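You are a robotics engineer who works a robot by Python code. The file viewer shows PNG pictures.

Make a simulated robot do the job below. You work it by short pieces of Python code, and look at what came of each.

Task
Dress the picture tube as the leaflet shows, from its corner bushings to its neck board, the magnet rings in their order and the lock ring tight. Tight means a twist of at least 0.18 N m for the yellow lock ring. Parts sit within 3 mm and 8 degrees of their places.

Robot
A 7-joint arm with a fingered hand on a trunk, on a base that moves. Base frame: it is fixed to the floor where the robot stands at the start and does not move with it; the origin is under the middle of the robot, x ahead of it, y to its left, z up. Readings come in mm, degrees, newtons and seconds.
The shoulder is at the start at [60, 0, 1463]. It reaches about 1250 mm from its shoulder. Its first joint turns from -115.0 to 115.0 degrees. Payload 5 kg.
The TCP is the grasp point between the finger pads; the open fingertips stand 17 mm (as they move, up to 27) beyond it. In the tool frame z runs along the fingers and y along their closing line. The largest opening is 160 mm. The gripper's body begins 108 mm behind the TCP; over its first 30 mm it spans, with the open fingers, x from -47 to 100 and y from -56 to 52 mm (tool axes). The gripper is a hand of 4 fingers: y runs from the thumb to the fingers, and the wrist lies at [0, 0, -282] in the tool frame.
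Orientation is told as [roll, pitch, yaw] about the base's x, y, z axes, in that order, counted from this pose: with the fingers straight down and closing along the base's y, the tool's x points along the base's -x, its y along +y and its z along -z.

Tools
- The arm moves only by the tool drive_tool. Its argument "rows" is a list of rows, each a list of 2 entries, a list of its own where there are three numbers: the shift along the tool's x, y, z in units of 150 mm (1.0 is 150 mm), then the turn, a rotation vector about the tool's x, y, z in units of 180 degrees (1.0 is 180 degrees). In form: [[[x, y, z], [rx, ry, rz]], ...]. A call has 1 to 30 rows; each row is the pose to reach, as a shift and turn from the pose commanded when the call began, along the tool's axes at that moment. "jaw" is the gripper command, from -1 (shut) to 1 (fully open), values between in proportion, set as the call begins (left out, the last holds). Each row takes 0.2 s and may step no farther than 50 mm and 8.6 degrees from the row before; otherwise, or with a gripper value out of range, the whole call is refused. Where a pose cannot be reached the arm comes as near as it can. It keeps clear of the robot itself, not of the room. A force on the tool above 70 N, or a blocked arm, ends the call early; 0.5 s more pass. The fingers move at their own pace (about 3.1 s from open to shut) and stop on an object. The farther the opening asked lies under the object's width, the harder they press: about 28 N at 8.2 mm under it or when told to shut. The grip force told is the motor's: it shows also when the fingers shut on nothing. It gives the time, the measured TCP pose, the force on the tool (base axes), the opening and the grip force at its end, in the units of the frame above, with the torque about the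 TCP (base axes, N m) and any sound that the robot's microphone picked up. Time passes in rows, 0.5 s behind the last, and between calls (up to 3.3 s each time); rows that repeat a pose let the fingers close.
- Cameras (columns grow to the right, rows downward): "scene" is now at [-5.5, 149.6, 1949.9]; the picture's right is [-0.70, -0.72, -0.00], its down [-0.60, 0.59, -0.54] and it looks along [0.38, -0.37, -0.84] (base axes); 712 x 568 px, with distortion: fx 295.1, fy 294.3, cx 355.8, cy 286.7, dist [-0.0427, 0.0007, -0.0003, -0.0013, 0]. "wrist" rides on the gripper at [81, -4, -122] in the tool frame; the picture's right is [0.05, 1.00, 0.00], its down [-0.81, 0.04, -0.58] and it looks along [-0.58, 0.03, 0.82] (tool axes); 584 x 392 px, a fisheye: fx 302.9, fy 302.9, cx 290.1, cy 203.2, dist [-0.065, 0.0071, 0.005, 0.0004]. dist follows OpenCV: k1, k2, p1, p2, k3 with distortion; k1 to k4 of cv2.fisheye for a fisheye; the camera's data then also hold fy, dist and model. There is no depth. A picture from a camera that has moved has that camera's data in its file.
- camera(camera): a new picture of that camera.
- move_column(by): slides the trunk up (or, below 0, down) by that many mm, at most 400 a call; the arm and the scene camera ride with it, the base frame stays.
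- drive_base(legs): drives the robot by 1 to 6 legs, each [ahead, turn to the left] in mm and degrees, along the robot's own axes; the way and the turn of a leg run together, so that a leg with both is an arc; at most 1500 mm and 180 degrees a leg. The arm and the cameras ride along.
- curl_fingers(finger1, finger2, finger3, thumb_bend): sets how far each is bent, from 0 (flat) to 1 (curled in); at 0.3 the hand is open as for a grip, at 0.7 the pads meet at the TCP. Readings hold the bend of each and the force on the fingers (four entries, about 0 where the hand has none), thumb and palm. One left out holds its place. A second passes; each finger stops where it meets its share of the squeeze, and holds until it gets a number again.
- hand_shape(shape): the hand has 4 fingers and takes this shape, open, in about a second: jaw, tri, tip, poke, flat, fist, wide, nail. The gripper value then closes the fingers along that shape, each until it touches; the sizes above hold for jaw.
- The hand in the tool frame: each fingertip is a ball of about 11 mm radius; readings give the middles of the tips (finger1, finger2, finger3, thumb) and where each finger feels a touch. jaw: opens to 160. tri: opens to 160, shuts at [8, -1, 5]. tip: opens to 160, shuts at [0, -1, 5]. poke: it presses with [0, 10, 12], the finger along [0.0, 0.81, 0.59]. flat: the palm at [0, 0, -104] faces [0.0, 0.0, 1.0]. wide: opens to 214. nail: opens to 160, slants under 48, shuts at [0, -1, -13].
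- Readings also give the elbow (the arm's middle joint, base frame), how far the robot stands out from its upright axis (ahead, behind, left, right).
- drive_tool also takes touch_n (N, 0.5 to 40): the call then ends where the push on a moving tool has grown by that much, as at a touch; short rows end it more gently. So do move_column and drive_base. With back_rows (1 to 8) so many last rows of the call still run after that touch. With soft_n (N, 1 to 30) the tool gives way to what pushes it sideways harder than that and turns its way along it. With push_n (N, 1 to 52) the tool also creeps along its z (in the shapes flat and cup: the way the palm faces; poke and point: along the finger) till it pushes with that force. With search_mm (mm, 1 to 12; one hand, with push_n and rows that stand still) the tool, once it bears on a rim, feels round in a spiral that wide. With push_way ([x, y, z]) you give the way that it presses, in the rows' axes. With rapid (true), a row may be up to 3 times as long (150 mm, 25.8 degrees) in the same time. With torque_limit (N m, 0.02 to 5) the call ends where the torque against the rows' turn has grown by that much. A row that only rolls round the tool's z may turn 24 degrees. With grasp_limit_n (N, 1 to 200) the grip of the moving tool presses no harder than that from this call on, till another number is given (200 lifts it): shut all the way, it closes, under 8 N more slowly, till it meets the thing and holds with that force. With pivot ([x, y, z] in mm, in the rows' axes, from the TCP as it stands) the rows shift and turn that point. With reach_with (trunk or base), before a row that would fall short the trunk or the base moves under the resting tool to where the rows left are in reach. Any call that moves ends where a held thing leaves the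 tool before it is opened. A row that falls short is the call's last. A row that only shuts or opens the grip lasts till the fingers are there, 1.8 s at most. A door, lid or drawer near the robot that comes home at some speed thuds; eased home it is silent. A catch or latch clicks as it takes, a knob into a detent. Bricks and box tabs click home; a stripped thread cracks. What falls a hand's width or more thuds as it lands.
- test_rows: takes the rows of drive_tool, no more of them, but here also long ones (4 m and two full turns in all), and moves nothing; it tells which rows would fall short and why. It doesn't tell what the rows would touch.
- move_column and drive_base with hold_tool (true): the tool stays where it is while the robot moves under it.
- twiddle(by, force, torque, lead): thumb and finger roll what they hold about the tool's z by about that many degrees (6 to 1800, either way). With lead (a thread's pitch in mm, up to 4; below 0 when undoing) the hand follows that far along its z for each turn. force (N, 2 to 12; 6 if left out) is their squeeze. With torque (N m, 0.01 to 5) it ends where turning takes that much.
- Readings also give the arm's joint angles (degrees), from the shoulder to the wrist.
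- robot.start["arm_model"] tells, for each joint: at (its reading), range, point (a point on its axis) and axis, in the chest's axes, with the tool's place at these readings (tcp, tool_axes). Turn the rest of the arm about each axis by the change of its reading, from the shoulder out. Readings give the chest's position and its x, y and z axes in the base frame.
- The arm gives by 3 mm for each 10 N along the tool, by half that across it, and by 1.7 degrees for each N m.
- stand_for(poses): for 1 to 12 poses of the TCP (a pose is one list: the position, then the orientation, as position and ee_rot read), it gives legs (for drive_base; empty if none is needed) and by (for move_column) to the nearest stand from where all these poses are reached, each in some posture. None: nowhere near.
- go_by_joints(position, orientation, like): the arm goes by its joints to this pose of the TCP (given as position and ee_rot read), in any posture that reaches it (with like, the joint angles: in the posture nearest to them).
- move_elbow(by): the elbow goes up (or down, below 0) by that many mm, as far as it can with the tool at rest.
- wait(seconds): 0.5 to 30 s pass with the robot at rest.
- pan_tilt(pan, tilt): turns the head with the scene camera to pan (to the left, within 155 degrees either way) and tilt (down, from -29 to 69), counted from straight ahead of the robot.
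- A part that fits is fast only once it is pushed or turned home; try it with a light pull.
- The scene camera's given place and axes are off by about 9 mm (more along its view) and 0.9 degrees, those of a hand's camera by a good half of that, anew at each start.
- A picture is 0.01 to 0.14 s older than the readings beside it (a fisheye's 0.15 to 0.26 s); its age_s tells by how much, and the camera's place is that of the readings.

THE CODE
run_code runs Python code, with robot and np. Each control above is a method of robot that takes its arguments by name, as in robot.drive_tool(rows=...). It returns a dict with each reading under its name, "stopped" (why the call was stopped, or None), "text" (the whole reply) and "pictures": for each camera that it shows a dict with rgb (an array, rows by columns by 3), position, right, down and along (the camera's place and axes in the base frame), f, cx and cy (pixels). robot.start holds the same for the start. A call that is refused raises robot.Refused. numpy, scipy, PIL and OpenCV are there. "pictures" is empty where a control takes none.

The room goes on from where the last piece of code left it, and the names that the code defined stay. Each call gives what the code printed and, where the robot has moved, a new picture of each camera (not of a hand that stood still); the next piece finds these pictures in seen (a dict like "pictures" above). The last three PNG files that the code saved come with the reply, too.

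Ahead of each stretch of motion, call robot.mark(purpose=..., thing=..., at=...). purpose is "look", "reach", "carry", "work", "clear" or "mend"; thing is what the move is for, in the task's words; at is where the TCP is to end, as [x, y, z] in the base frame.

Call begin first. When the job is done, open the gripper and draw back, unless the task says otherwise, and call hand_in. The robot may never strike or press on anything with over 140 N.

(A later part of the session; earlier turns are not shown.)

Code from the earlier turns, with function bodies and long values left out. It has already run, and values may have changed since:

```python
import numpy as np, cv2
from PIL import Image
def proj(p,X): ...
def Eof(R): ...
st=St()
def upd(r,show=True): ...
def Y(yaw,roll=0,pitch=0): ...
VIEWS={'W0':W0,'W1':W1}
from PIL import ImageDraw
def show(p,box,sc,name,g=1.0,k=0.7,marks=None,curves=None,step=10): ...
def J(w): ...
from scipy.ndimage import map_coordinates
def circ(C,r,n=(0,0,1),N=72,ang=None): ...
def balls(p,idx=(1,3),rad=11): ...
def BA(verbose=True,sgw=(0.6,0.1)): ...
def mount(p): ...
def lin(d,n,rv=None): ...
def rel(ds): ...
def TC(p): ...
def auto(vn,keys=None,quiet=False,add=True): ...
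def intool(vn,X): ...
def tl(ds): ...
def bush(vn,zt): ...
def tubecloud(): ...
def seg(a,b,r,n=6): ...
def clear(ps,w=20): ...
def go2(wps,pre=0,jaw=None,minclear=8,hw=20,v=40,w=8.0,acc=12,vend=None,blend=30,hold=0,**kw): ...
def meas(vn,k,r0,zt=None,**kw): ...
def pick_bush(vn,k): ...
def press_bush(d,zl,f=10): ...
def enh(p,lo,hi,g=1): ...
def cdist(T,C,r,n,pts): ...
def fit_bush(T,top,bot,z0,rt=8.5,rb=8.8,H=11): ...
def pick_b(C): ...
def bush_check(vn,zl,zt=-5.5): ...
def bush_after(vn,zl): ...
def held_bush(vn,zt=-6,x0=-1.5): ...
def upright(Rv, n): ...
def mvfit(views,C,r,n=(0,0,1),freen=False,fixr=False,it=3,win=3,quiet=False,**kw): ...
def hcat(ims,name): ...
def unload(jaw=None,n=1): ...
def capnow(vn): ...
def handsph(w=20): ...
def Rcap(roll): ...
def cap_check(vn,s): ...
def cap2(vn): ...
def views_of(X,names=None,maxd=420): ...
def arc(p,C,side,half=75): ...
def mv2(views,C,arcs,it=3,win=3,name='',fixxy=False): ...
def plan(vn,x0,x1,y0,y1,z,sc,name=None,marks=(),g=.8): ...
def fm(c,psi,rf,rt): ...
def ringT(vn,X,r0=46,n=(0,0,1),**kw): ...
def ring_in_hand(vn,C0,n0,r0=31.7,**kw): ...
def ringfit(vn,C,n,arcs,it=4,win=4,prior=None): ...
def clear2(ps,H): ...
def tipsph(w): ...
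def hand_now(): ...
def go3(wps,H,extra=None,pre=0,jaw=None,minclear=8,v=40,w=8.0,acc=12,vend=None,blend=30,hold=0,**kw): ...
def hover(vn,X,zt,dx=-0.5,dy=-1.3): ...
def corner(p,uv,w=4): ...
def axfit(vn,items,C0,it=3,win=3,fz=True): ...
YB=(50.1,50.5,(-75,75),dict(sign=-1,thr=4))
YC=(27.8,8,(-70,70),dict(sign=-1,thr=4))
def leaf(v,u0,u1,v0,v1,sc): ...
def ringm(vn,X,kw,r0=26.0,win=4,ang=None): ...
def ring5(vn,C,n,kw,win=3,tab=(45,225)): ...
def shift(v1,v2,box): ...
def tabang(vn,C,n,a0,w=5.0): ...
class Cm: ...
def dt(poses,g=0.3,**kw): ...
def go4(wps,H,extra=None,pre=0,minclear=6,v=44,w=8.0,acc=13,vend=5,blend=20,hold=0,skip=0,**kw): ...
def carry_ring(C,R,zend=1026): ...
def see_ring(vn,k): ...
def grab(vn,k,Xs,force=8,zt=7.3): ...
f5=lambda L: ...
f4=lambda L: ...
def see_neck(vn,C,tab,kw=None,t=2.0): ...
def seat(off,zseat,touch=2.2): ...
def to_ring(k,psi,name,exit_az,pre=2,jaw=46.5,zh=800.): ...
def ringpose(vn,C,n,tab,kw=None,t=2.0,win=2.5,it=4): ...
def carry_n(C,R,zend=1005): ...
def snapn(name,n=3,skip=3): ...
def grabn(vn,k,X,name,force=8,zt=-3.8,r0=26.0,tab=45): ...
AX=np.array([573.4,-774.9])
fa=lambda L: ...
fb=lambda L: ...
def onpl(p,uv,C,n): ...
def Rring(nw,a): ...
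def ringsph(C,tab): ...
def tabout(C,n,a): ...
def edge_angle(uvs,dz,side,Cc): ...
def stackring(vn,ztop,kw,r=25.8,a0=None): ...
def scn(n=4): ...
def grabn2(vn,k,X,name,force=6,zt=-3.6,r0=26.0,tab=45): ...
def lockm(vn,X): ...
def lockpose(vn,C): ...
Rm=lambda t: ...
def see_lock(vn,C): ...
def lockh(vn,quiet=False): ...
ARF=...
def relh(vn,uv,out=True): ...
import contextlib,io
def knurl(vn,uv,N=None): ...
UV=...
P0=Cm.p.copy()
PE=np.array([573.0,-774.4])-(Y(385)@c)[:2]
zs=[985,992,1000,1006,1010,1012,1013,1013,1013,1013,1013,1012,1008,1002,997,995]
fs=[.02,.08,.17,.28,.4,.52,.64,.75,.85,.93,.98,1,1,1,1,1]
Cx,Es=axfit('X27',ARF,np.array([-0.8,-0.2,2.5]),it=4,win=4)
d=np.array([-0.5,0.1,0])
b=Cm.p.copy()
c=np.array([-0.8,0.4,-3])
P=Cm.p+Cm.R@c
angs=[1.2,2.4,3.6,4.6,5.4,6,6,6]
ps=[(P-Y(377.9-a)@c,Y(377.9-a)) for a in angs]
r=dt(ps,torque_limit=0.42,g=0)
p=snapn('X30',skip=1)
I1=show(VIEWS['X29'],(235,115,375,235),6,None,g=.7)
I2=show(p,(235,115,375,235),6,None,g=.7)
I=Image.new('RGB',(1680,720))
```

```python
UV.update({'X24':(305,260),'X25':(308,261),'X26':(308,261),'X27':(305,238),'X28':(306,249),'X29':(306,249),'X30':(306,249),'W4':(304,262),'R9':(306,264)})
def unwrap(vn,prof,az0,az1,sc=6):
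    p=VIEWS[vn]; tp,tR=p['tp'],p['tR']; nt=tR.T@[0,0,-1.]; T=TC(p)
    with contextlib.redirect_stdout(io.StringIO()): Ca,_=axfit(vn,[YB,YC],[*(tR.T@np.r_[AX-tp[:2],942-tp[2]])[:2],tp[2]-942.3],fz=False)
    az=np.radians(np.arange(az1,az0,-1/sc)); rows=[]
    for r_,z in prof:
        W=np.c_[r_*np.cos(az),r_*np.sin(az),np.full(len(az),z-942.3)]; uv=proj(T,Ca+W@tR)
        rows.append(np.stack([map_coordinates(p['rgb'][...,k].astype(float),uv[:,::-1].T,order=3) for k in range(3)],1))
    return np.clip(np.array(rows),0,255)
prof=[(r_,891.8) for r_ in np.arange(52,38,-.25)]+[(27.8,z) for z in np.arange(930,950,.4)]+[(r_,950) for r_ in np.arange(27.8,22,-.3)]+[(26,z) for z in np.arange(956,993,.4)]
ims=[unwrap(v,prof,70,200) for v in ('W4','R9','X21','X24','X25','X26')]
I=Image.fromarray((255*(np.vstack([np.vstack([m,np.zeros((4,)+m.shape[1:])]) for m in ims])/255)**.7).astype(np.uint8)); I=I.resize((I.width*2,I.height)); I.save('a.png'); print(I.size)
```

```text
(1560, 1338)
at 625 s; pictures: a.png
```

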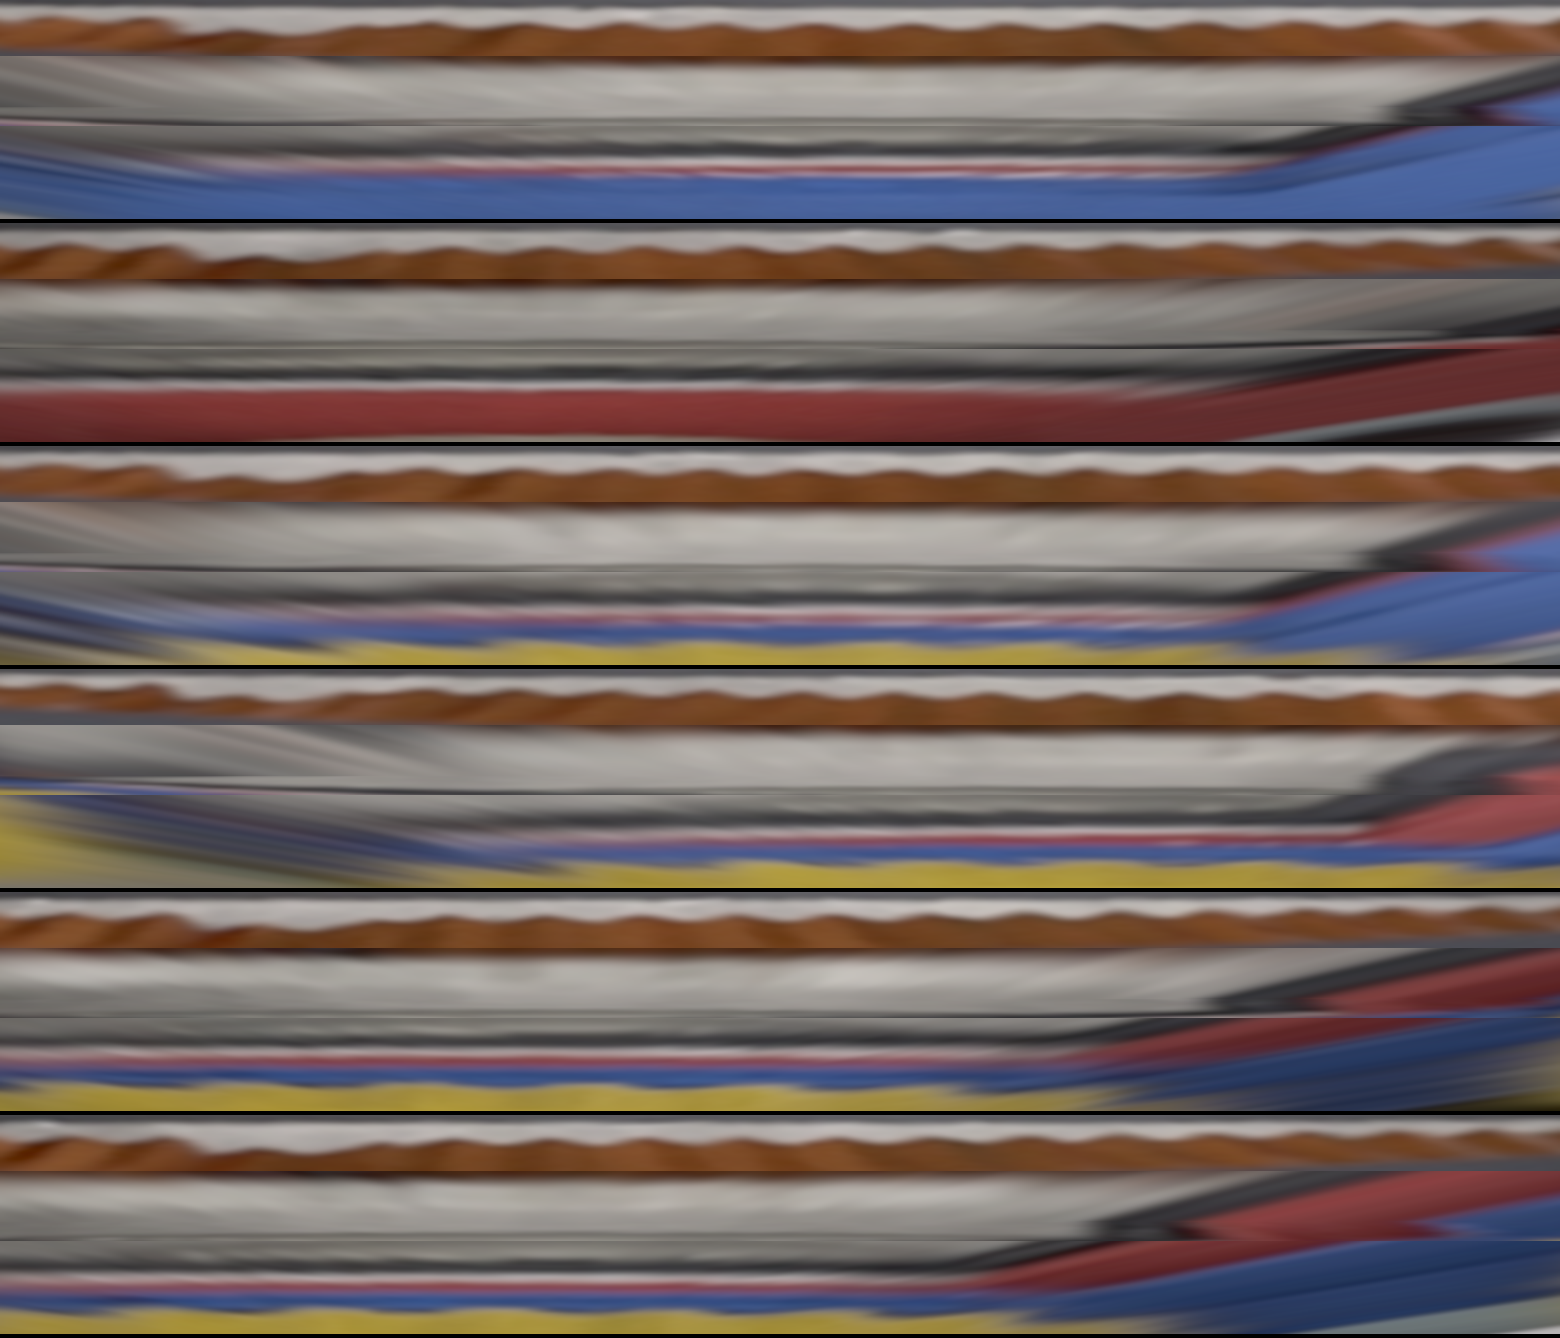

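```python
robot.mark(purpose='mend',thing='magnet rings, tabs in line',at=[573,-774.7,974])
Cm.p=st.p.copy(); Cm.R=Y(372.4); P0=Cm.p.copy()
r=dt([(P0+[0,0,z],Y(a)) for z,a in ((.5,373),(2,373),(8,375),(13,379))],jaw=J(46.5),g=0)
c=np.array([0,-0.8,0]); A0=np.array([572.9,-774.6])
ps=[(np.r_[A0-(Y(a)@c)[:2],z],Y(a)) for a,z in ((387,1003),(397,1003),(405,1001),(409,994),(410,985),(410,978),(409,974.5))]
r=dt(ps,jaw=J(58),g=0); print(r['fingertips'],r['joint angles'])
def tabview(vn,box=(215,100,405,250),sc=7,zs=(963.5,973.5,982),name='a.png'):
    p=VIEWS[vn]; tp,tR=p['tp'],p['tR']; nt=tR.T@[0,0,-1.]; T=TC(p); psi=Eof(tR)[2]%360
    Ca,_=axfit(vn,[YB,YC],[*(tR.T@np.r_[AX-tp[:2],942-tp[2]])[:2],tp[2]-942.3],fz=False); print('axis in readings',(tp+tR@Ca).round(1))
    show(p,box,sc,name,g=.6,curves=[proj(T,tabout(Ca-nt*(z-942.3),nt,psi-180-85.5)) for z in zs]); return Ca
p=snapn('X31',skip=1); Ca=tabview('X31',zs=(963.5,982)); knurl('X31',(306,275),24)
```

```text
t 625.8 p [573.9, -775.0, 1003.6] e [-0.3, -0.1, 18.6] F [-0.3, 0.4, -0.1] T [-0.02, -0.01, 0.04] w 47.6 g 0.0 stop None
   ff [0.0, 0.0, 0.0, 0.1, 0.0, 0.0] 
t 627.7 p [572.5, -774.2, 975.2] e [-0.3, 0.0, 48.8] F [0.4, -0.1, 0.0] T [0.01, 0.0, -0.02] w 57.6 g 0.1 stop None
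   ff [0.1, 0.0, 0.0, 0.0, 0.0, 0.0] 
[[29.7, 121.0, -10.5], [0.1, 39.3, -4.7], [-29.7, 124.9, -14.9], [0.4, -41.1, -6.2]] [33.9, 40.8, 33.9, 106.3, -32.6, 42.7, -150.6]
X31 axis [-0.07, 0.4, 32.9] res 0.14 [40, 40]
axis in readings [ 572.4 -774.   942.3]
X31 psi 48.8 world phase 15.0 tool phase 3.8 amp 0.17
at 628 s; pictures: scene, wrist, a.png
```

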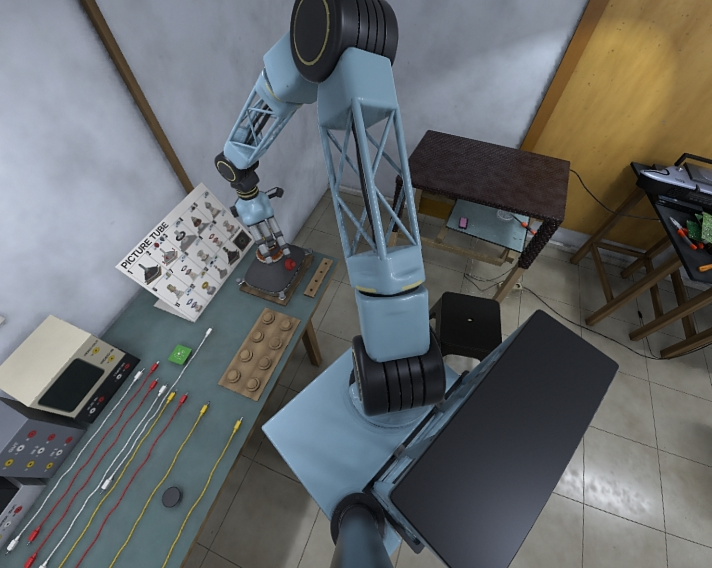

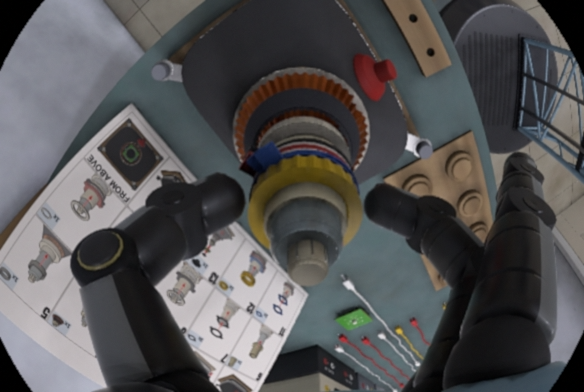

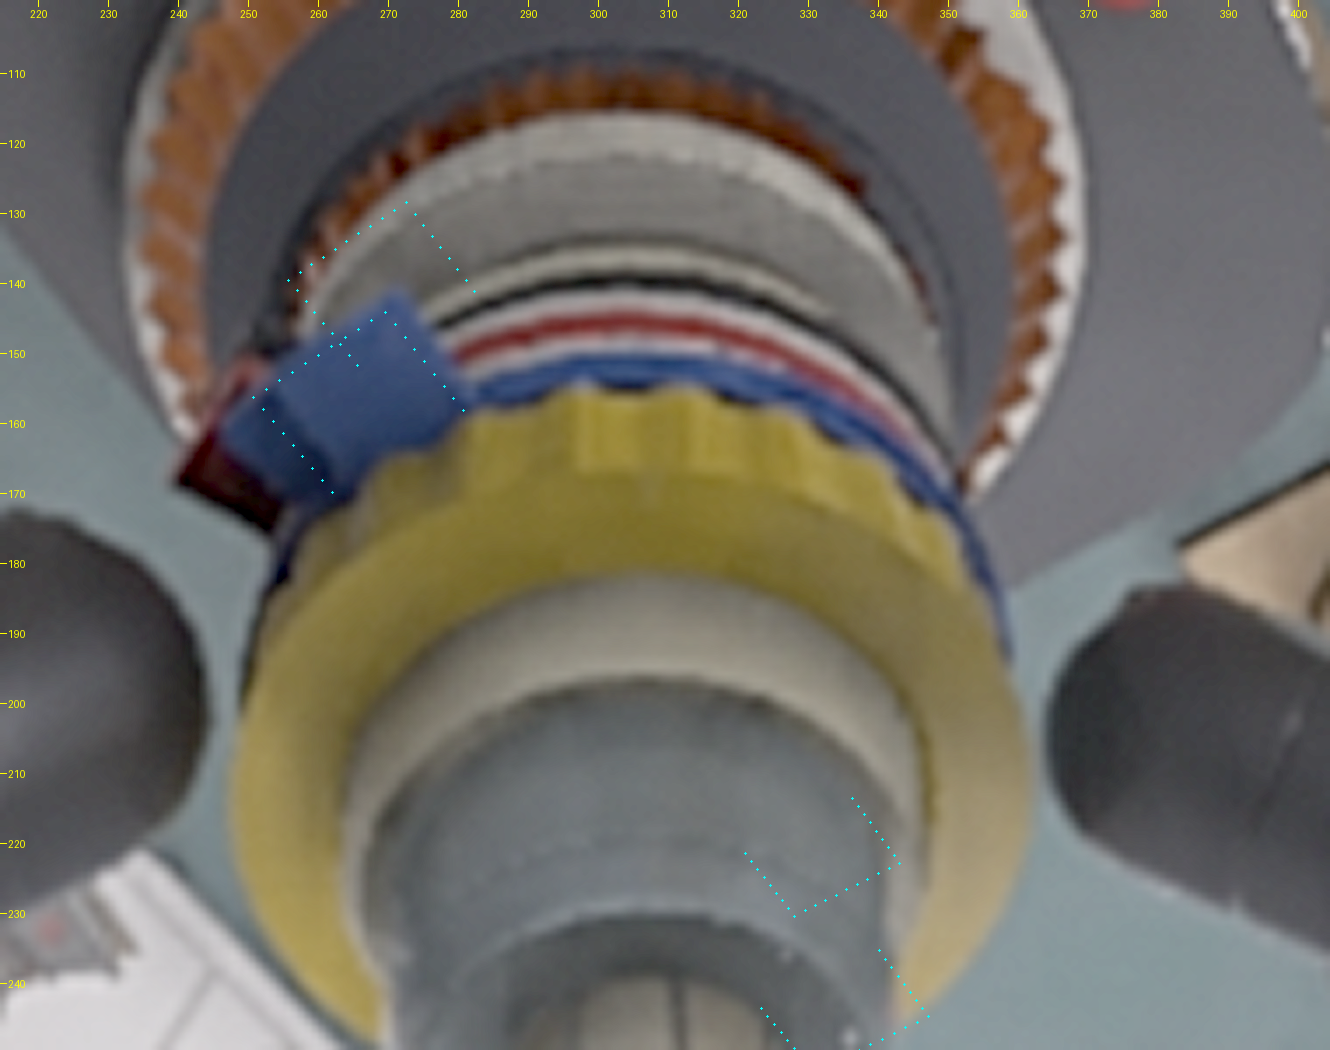

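```python
c=np.array([0,0.1,0]); A0=np.array([572.9,-774.5])
seq=[(409,971),(408.5,966),(407,963.3),(404,963),(400.5,963),(397,963),(393.5,963),(390.5,963),(387.5,963),(385,963),(383,963),(381.7,963),(381.3,963),(381.3,963),(381.3,963)]
ps=[(np.r_[A0-(Y(a)@c)[:2],z],Y(a)) for a,z in seq]
r=dt(ps,torque_limit=0.3,g=0); print(r['fingertips'],r.get('touch'))
p=snapn('X32',skip=1); Ca=tabview('X32',zs=(963.5,982)); knurl('X32',(306,300),24)
```

```text
t 629.7 p [574.3, -772.1, 963.4] e [0.0, -0.1, 36.3] F [0.1, 1.1, 0.6] T [0.02, 0.04, 0.05] w 59.4 g 0.0 stop stopped in row 8: the torque grew by the amount asked; the commanded pose is now the measured one
   ff [0.1, 2.7, 0.0, 0.1, 0.5, 0.0] 
[[30.2, 124.4, -14.8], [0.7, 41.3, -4.5], [-29.7, 124.9, -14.9], [0.9, -43.4, -6.2]] [None, [-3.0, 33.9, -3.4], None, [7.8, -33.9, -3.5]]
X32 axis [1.52, -0.15, 21.1] res 0.15 [40, 40]
axis in readings [ 573.2 -773.1  942.3]
X32 psi 36.3 world phase 14.9 tool phase 6.4 amp 0.18
at 630 s; pictures: scene, wrist, a.png
```

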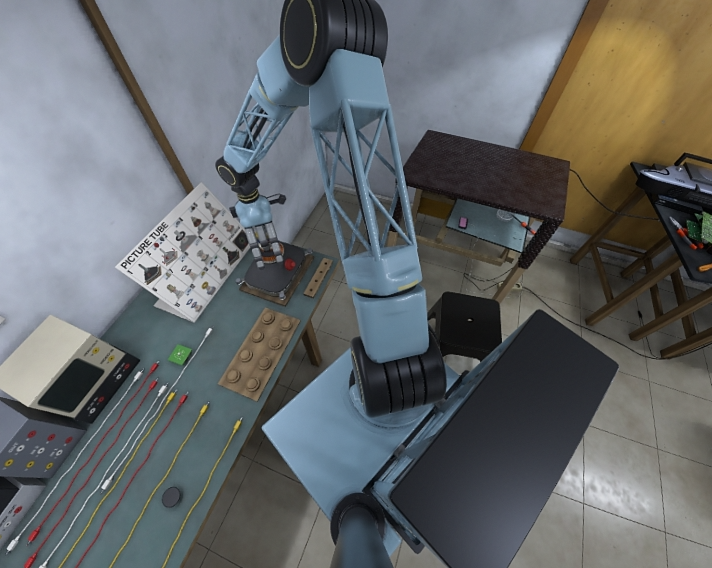

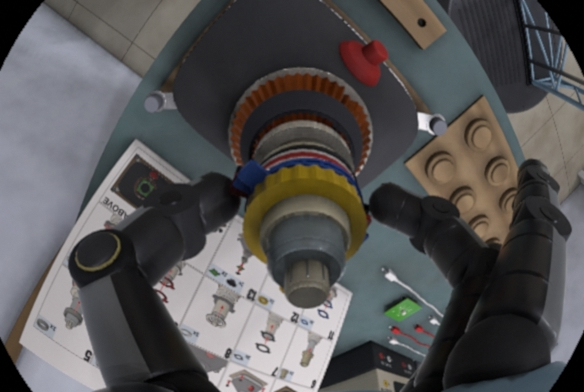

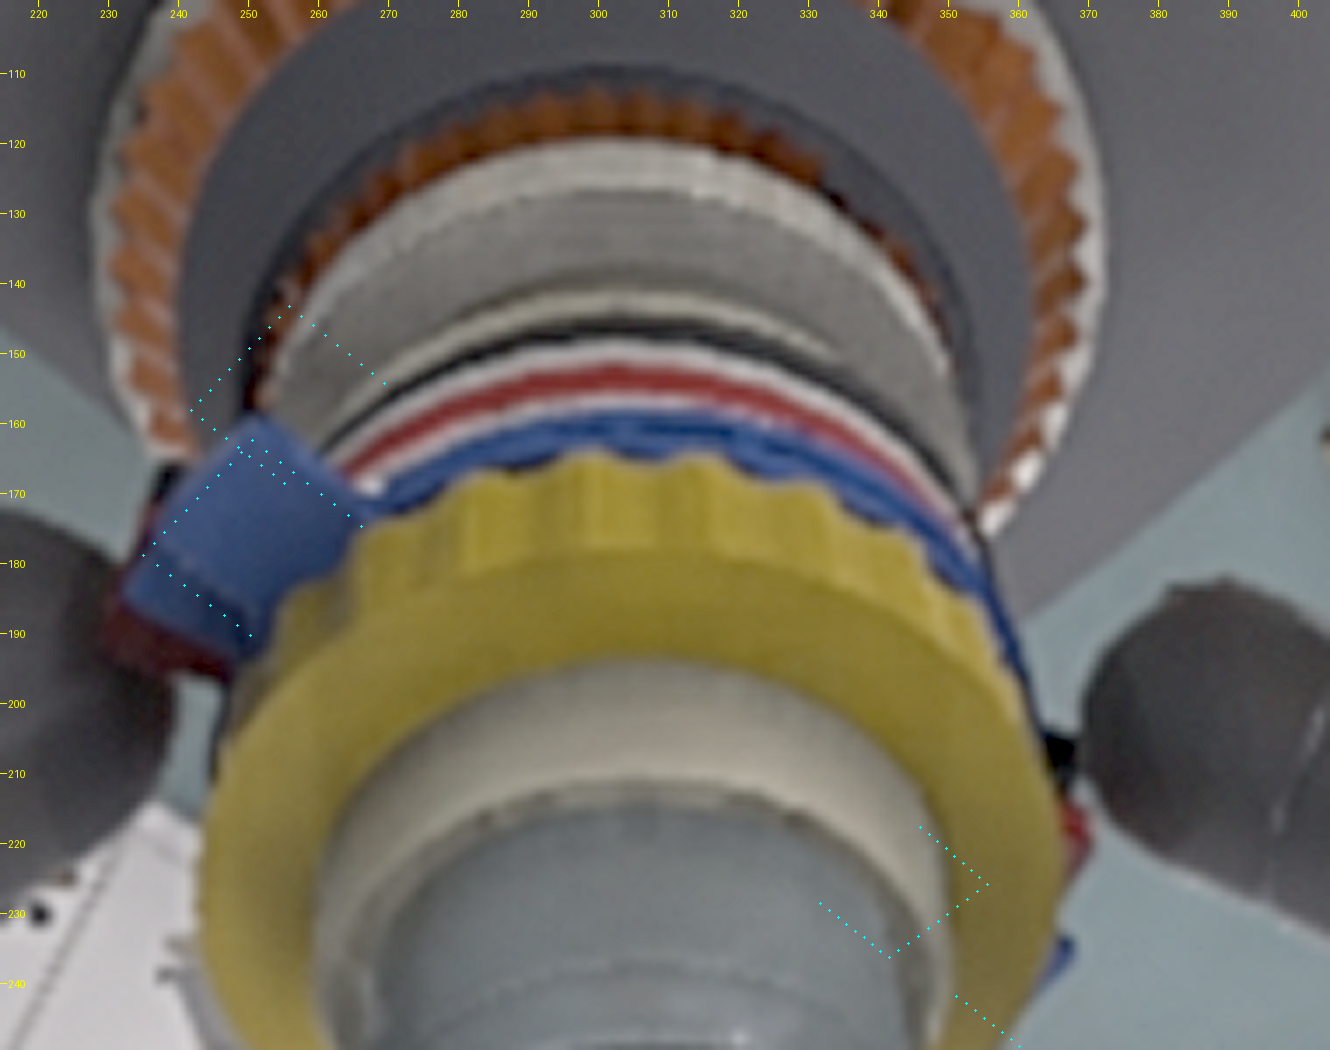

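```python
robot.mark(purpose='mend',thing='yellow lock ring, slackened to free the tabs',at=[573,-774.7,989])
Cm.p=st.p.copy(); Cm.R=Y(396.3); c=np.array([-0.6,0.1,0]); A0=np.array([572.9,-774.5])
seq=[(400,963.6),(404,968),(405,978),(404,989),(400,997)]
r=dt([(np.r_[A0-(Y(a)@c)[:2]+(np.array([.6,1.0]) if i==0 else 0),z],Y(a)) for i,(a,z) in enumerate(seq)],g=0)
seq=[(390,999),(378,998),(369,995),(365,991.5),(365,989.3),(365,988.6)]
r=dt([(np.r_[A0-(Y(a)@c)[:2],z],Y(a)) for a,z in seq],jaw=J(46.5),g=0); print(r['fingertips'])
p=snapn('X33',skip=1); relh('X33',(306,249)); knurl('X33',(306,249),24); Cx,Es=axfit('X33',ARF,np.array([-0.8,-0.2,-3]),it=4,win=4)
show(p,(225,110,385,265),6,'a.png',g=.7,curves=Es)
```

```text
t 631.2 p [571.3, -775.9, 996.8] e [-0.1, 0.1, 39.6] F [-0.2, 1.1, 0.7] T [0.01, 0.02, 0.01] w 57.0 g 0.1 stop None
   ff [0.0, 0.1, 0.1, 0.0, 0.1, 0.0] 
Traceback (most recent call last):
  File "code294", line 7, in <module>
    r=dt([(np.r_[A0-(Y(a)@c)[:2],z],Y(a)) for a,z in seq],jaw=J(46.5),g=0); print(r['fingertips'])
  File "code178", line 4, in dt
    r=upd(robot.drive_tool(rows=rows_from(poses,Cm.p,Cm.R),**kw))
          ~~~~~~~~~~~~~~~~^^^^^^^^^^^^^^^^^^^^^^^^^^^^^^^^^^^^^^
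Refused: row 1 steps farther than a row can; nothing moved
at 631 s; pictures: scene, wrist
```

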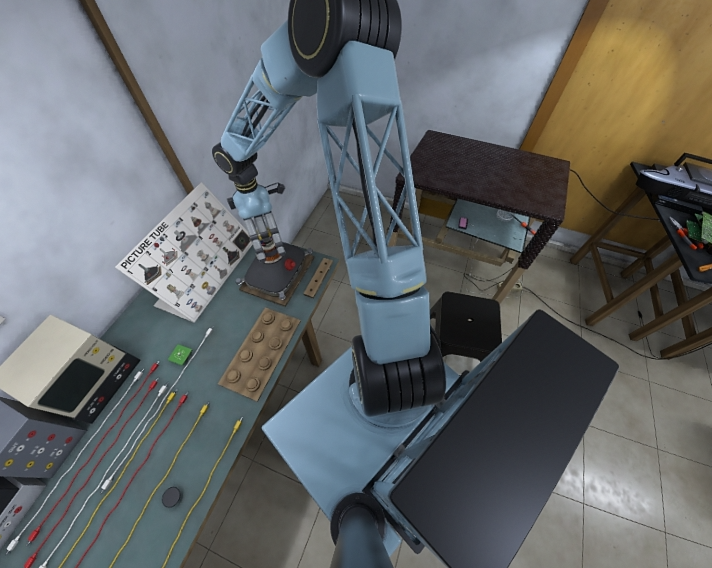

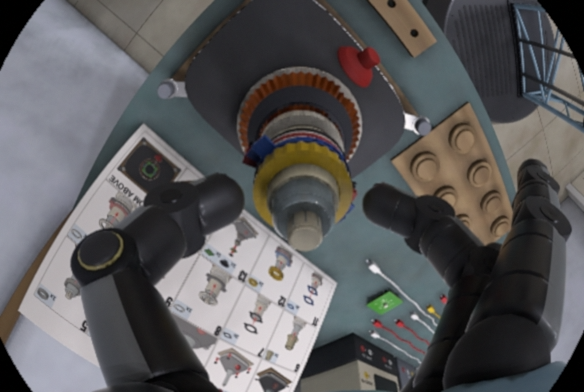

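```python
seq=[(393,998.5),(384.6,998.5),(376.2,997),(368.5,994),(365,990.5),(365,988.6)]
r=dt([(np.r_[A0-(Y(a)@c)[:2],z],Y(a)) for a,z in seq],jaw=J(46.5),g=0); print(r['fingertips'])
p=snapn('X33',skip=1); relh('X33',(306,249)); knurl('X33',(306,249),24); Cx,Es=axfit('X33',ARF,np.array([-0.8,-0.2,-3]),it=4,win=4)
show(p,(225,110,385,265),6,'a.png',g=.7,curves=Es)
```

```text
t 632.9 p [573.1, -775.8, 987.1] e [0.1, 0.0, 4.9] F [-0.3, 1.1, -0.2] T [0.0, 0.02, 0.02] w 47.6 g 0.0 stop None
   ff [0.0, 0.2, 0.0, 0.0, 0.1, 0.1] 
[[30.4, 122.3, -13.3], [0.6, 33.6, -11.1], [-29.9, 123.4, -12.9], [0.5, -35.9, -13.2]]
X33 TCP z by picture 988.7 reading 987.1 axis [-1.74, 1.33, -3.0] ring top 927.5 0.16
X33 psi 4.9 world phase 0.4 tool phase 4.5 amp 0.17
X33 axis [-1.47, 1.03, -3.48] res 0.36 [23, 35, 36, 38]
at 633 s; pictures: scene, wrist, a.png
```

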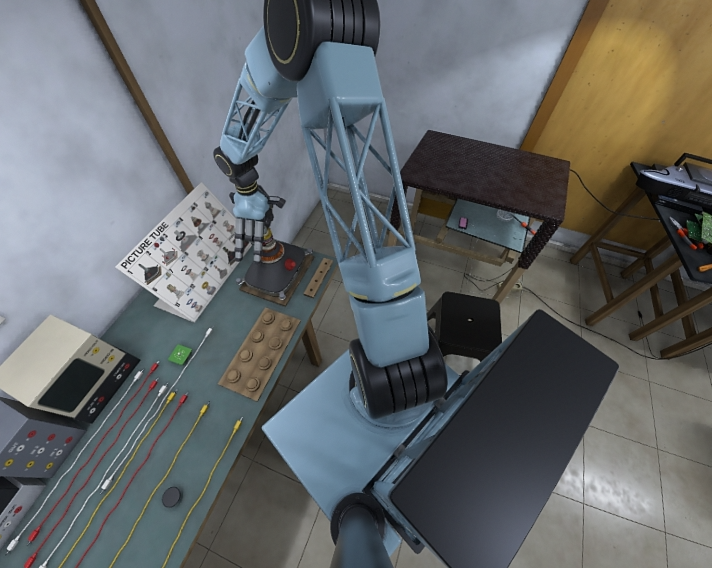

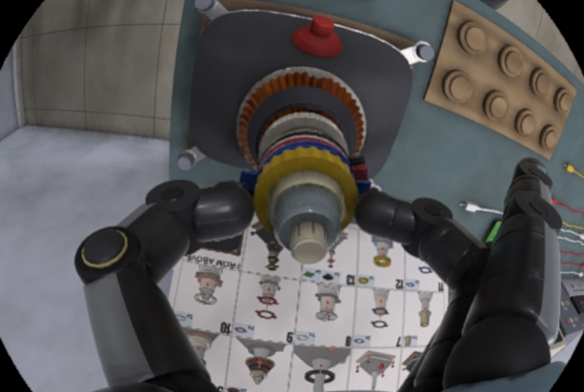

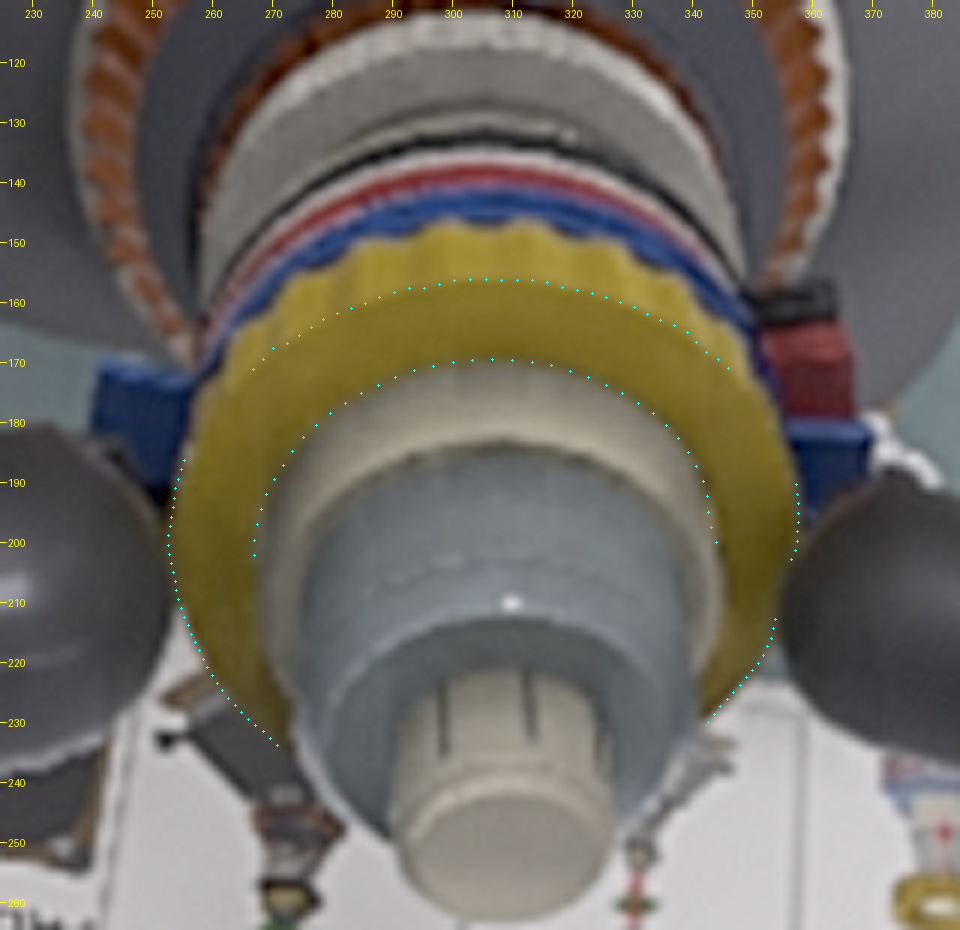

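```python
b=Cm.p+Cm.R@[-0.5,0.7,-0.3]
r=dt([(b,Cm.R)]*5,jaw=-1,grasp_limit_n=20,g=0); print(r['fingertips'],r.get('touch'))
assert r['finger forces'][1]>8 and 35<r['grip_width']<44
c=np.array([-0.8,0.3,-3]); P=Cm.p+Cm.R@c
angs=np.cumsum([2,3,4,5,6,7,7,7,4])
ps=[(P+[0,0,a*2.2/360]-Y(365+a)@c,Y(365+a)) for a in angs]
r=dt(ps,torque_limit=0.55,g=0); print(r['fingertips'],r.get('touch'))
p=snapn('X34',skip=1); knurl('X34',(306,249),24); Ca=tabview('X34',zs=(963.5,982))
```

```text
t 634.5 p [572.3, -775.0, 988.4] e [0.1, 0.0, 5.0] F [1.6, -1.3, 2.2] T [0.03, 0.02, 0.06] w 41.0 g 5.5 stop None
   ff [0.0, 5.0, 0.0, 0.0, 6.1, 0.1] 
[[30.5, 117.3, -8.9], [0.8, 30.6, -11.7], [-29.8, 119.5, -10.2], [0.3, -34.1, -13.5]] [None, [-2.5, 25.3, -3.7], None, [2.1, -24.9, -3.3]]
Traceback (most recent call last):
  File "code296", line 4, in <module>
    assert r['finger forces'][1]>8 and 35<r['grip_width']<44
           ^^^^^^^^^^^^^^^^^^^^^^^^^^^^^^^^^^^^^^^^^^^^^^^^^
AssertionError
at 635 s; pictures: scene, wrist
```

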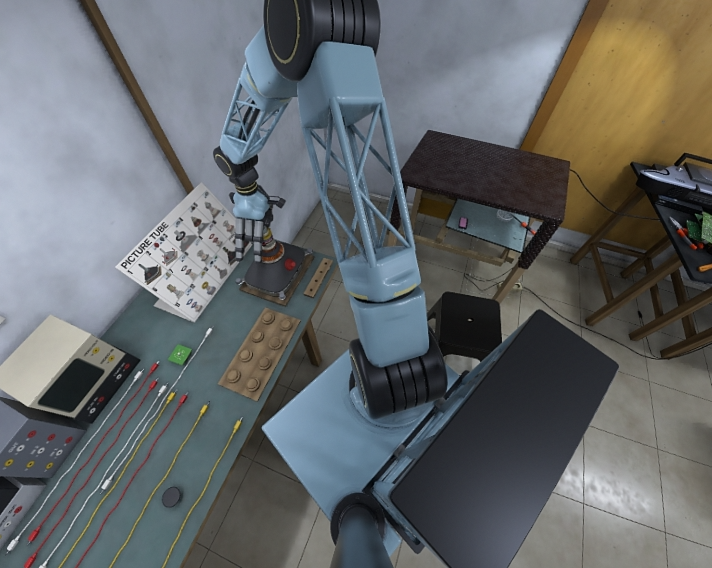

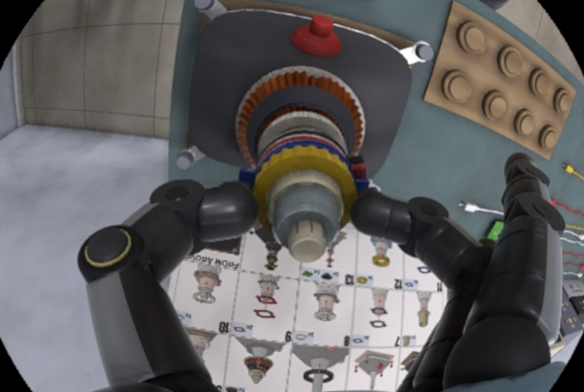

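```python
c=np.array([-0.8,0.3,-3]); P=Cm.p+Cm.R@c
angs=np.cumsum([0,0,0,0,0,0,2,3,4,5,6,7,7,7,4])
ps=[(P+[0,0,a*2.2/360]-Y(365+a)@c,Y(365+a)) for a in angs]
r=dt(ps,torque_limit=0.55,g=0); print(r['fingertips'],r.get('touch'))
p=snapn('X34',skip=1); knurl('X34',(306,249),24); Ca=tabview('X34',zs=(963.5,982))
```

```text
t 638.0 p [573.8, -774.2, 990.7] e [0.1, 0.1, 49.3] F [0.6, 0.1, 2.0] T [0.01, 0.06, -0.28] w 38.7 g 19.8 stop None
   ff [0.0, 16.4, 0.0, 0.0, 15.7, 0.0] 
[[30.4, 99.4, 1.5], [0.8, 30.6, -11.7], [-29.9, 105.9, 0.2], [-0.2, -32.9, -12.8]] [None, [3.6, 25.5, -2.1], None, [-4.5, -24.5, -0.4]]
X34 psi 49.3 world phase 4.7 tool phase 14.6 amp 0.16
X34 axis [-1.32, 0.73, 48.4] res 0.15 [40, 40]
axis in readings [ 574.  -772.7  942.3]
at 638 s; pictures: scene, wrist, a.png
```

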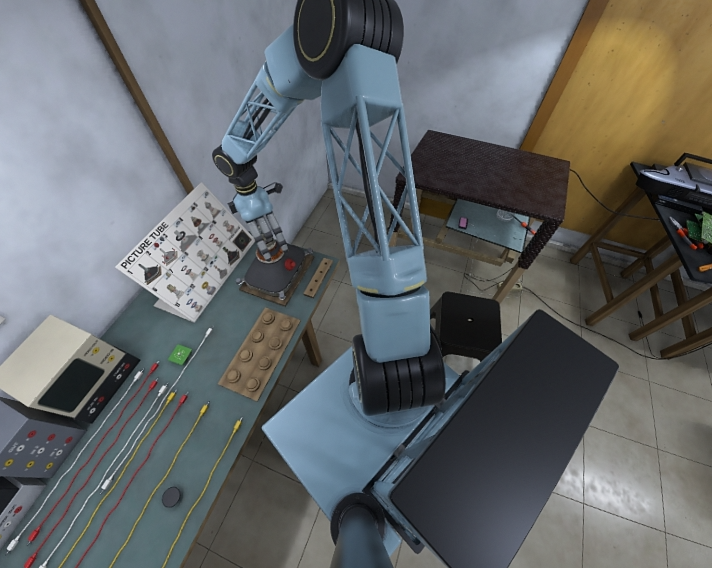

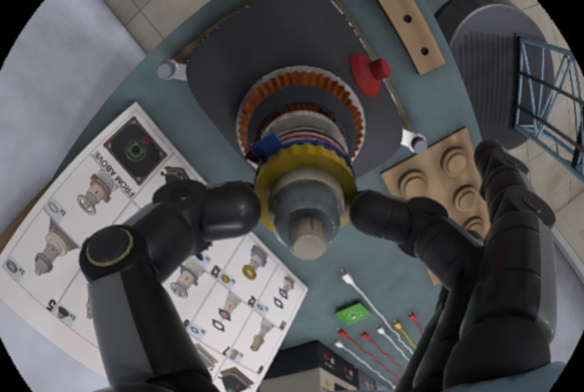

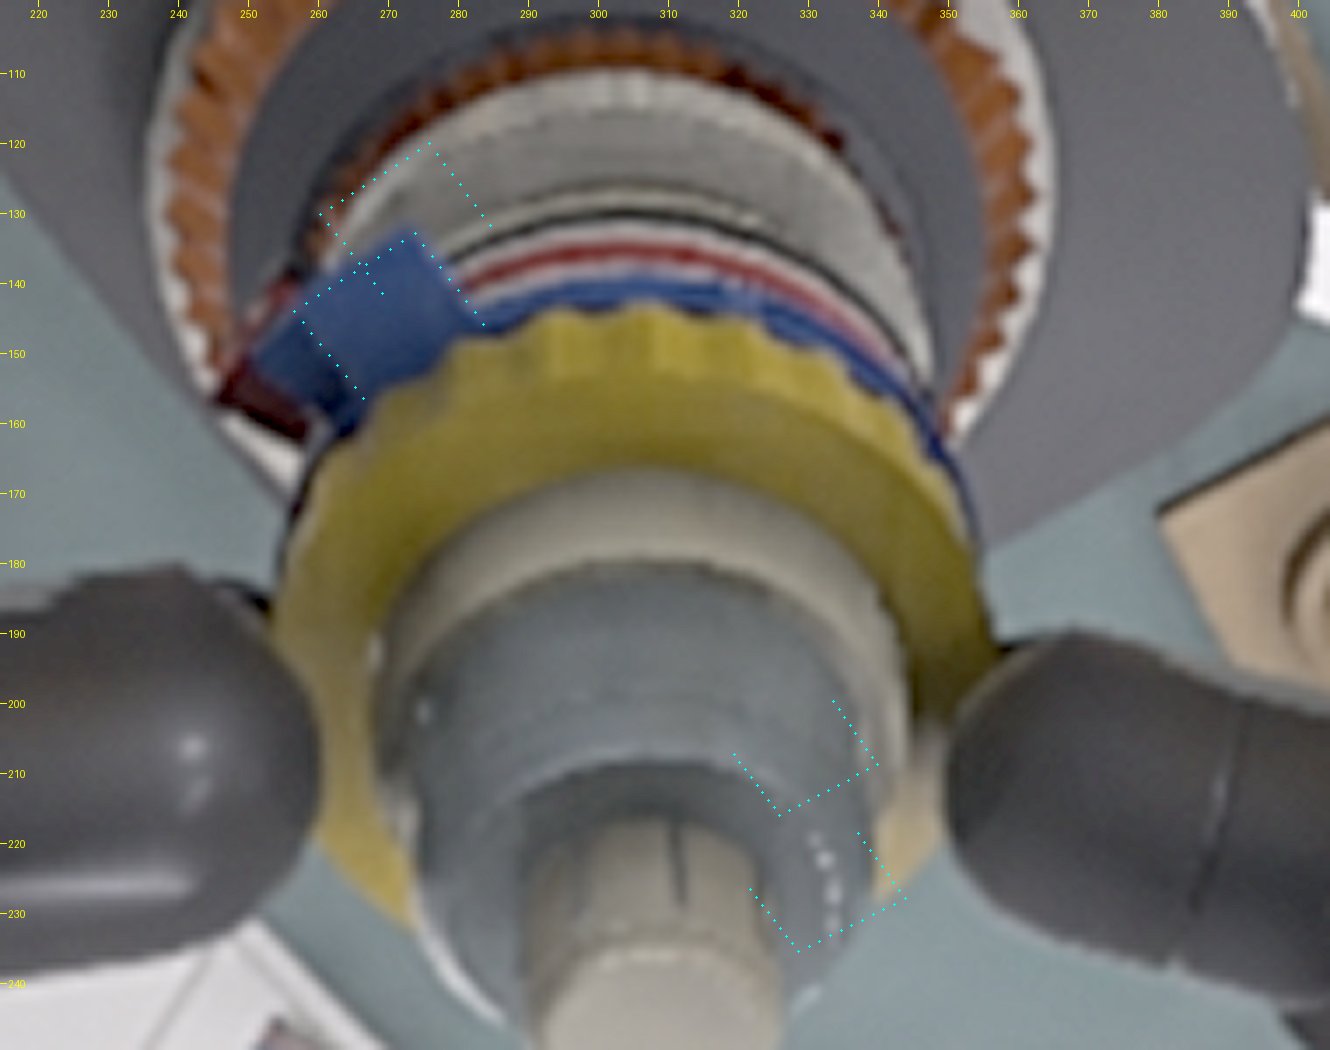

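```python
r=upd(robot.wait(seconds=1.0)); print(r['text'][:420])
p=snapn('X35',skip=1); knurl('X35',(306,249),24)
def tabaz(vn):
    p=VIEWS[vn]; tp,tR=p['tp'],p['tR']; nt=tR.T@[0,0,-1.]; T=TC(p); psi=Eof(tR)[2]%360
    with contextlib.redirect_stdout(io.StringIO()): Ca,_=axfit(vn,[YB,YC],[*(tR.T@np.r_[AX-tp[:2],942-tp[2]])[:2],tp[2]-942.3],fz=False)
    im=cv2.GaussianBlur(p['rgb'].astype(float),(0,0),.5); rows=[]
    base=85.5 if abs((psi-180-85.5+180)%360-180)<90 else 265.5
    az=np.radians(base+np.arange(50,-50,-.2))
    for z in np.arange(984,958,-.25):
        W=np.c_[32.5*np.cos(az),32.5*np.sin(az),np.full(len(az),z-942.3)]; uv=proj(T,Ca+W@tR)
        rows.append(np.stack([map_coordinates(im[...,k],uv[:,::-1].T,order=1) for k in range(3)],1))
    I=Image.fromarray((255*(np.clip(rows,0,255)/255)**.6).astype(np.uint8)); D=ImageDraw.Draw(I)
    for a in (-8.85,8.85): D.line([250+a*5,0,250+a*5,104],fill='yellow')
    D.text((2,2),vn,fill='white'); return I
vs=['W4','X21','X24','X26','X27','X31','X34','X35']
I=Image.new('RGB',(1000,108*4))
for i,v in enumerate(vs): I.paste(tabaz(v),(500*(i//4),108*(i%4)))
I.resize((1900,820)).save('a.png')
```

```text
t 639.0 p [573.8, -774.2, 990.7] e [0.2, 0.2, 49.3] F [-0.2, 0.4, 0.2] T [0.04, 0.04, -0.12] w 38.9 g 19.8 stop None
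time_s: 639.0
position: [573.8, -774.2, 990.7]
ee_rot: [0.2, 0.2, 49.3]
ft_force: [-0.2, 0.4, 0.2]
mean force: [0.26, 0.32, 1.33]
torque: [0.04, 0.04, -0.12]
grip_width: 38.9
grip_force: 19.8
shape: nail
bend: [0.27, 0.64, 0.27, 0.5]
finger forces: [0.0, 17.6, 0.1, 0.0, 16.3, 0.1]
fingertips: [[29.8, 94.7, 3.7], [0.8, 30.6, -11.7], [-30.4, 94.8, 4.3], [-0.2, -32.9, -12.8]]
touch: [-, [3.9, 25.7, -2.7], -, [-5.3, -24.
X35 psi 49.3 world phase 4.7 tool phase 14.6 amp 0.16
at 639 s; pictures: scene, wrist, a.png
```

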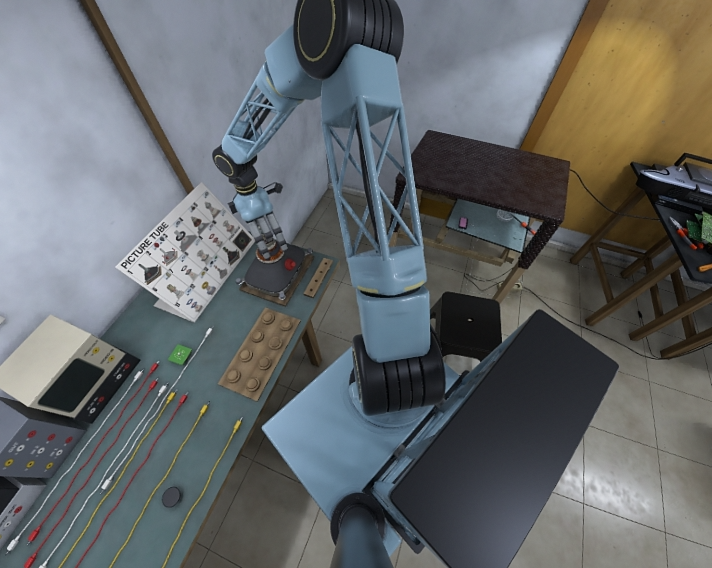

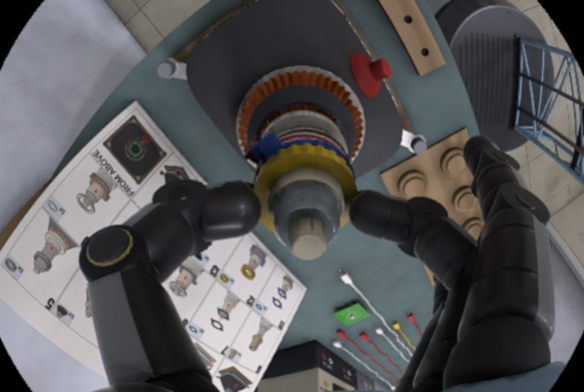

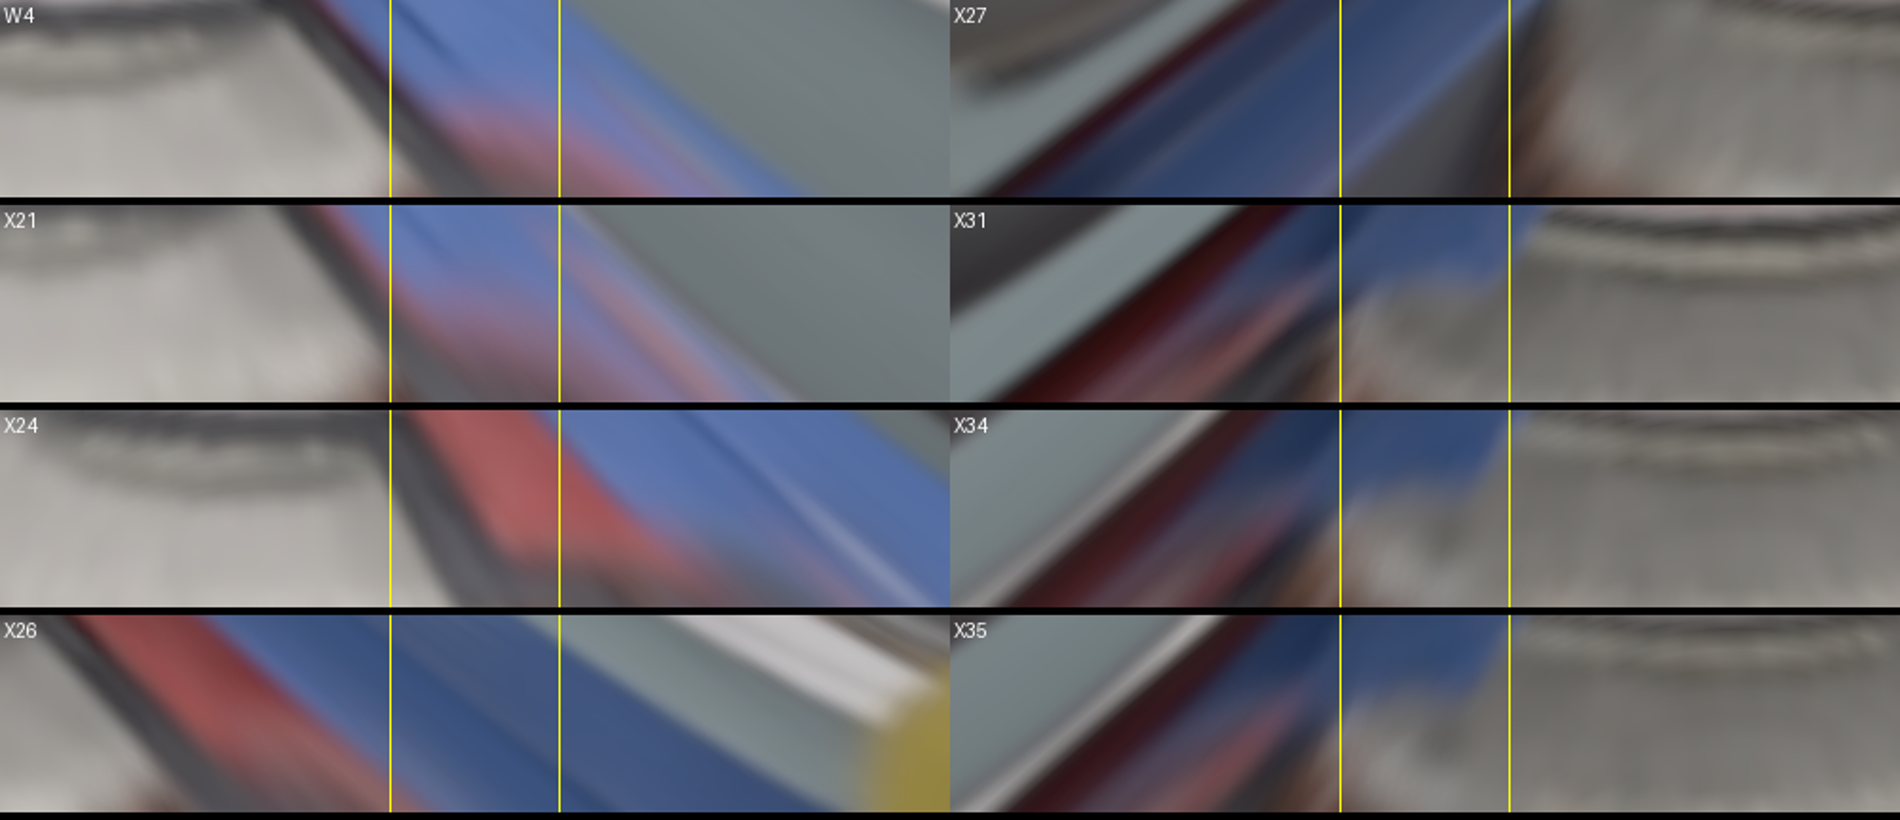

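```python
c=np.array([-0.9,0.4,-3]); Cm.p=st.p+[0,0,-1.2]; Cm.R=Y(409.4); P=st.p+Cm.R@c+[0,0,-1.4]; Cm.p=st.p+[0,0,-0.4]
angs=np.cumsum([0,0,0,0,3,5,6,6,2])
ps=[(P-Y(409.4+a)@c,Y(409.4+a)) for a in angs]
r=dt(ps,grasp_limit_n=30,torque_limit=0.5,g=0); print(r['fingertips'],r.get('touch'),r['joint angles'])
p=snapn('X36',skip=1); knurl('X36',(306,249),24); Ca=tabview('X36',zs=(963.5,982))
```

```text
t 641.2 p [573.8, -774.1, 990.8] e [0.2, 0.2, 71.4] F [1.4, 2.7, 6.0] T [0.01, 0.03, -0.21] w 37.9 g 27.9 stop None
   ff [0.0, 25.2, 0.1, 0.1, 23.7, 0.0] 
[[29.8, 94.7, 3.7], [0.8, 30.6, -11.7], [-30.4, 94.8, 4.3], [-0.2, -32.9, -12.8]] [None, [4.2, 25.8, -1.6], None, [-5.0, -24.6, -0.6]] [41.5, 43.7, 45.0, 105.8, -41.0, 48.3, -166.8]
X36 psi 71.4 world phase 12.7 tool phase 13.7 amp 0.16
X36 axis [-1.23, 0.64, 48.5] res 0.21 [40, 36]
axis in readings [ 573.4 -772.8  942.3]
at 641 s; pictures: scene, wrist, a.png
```

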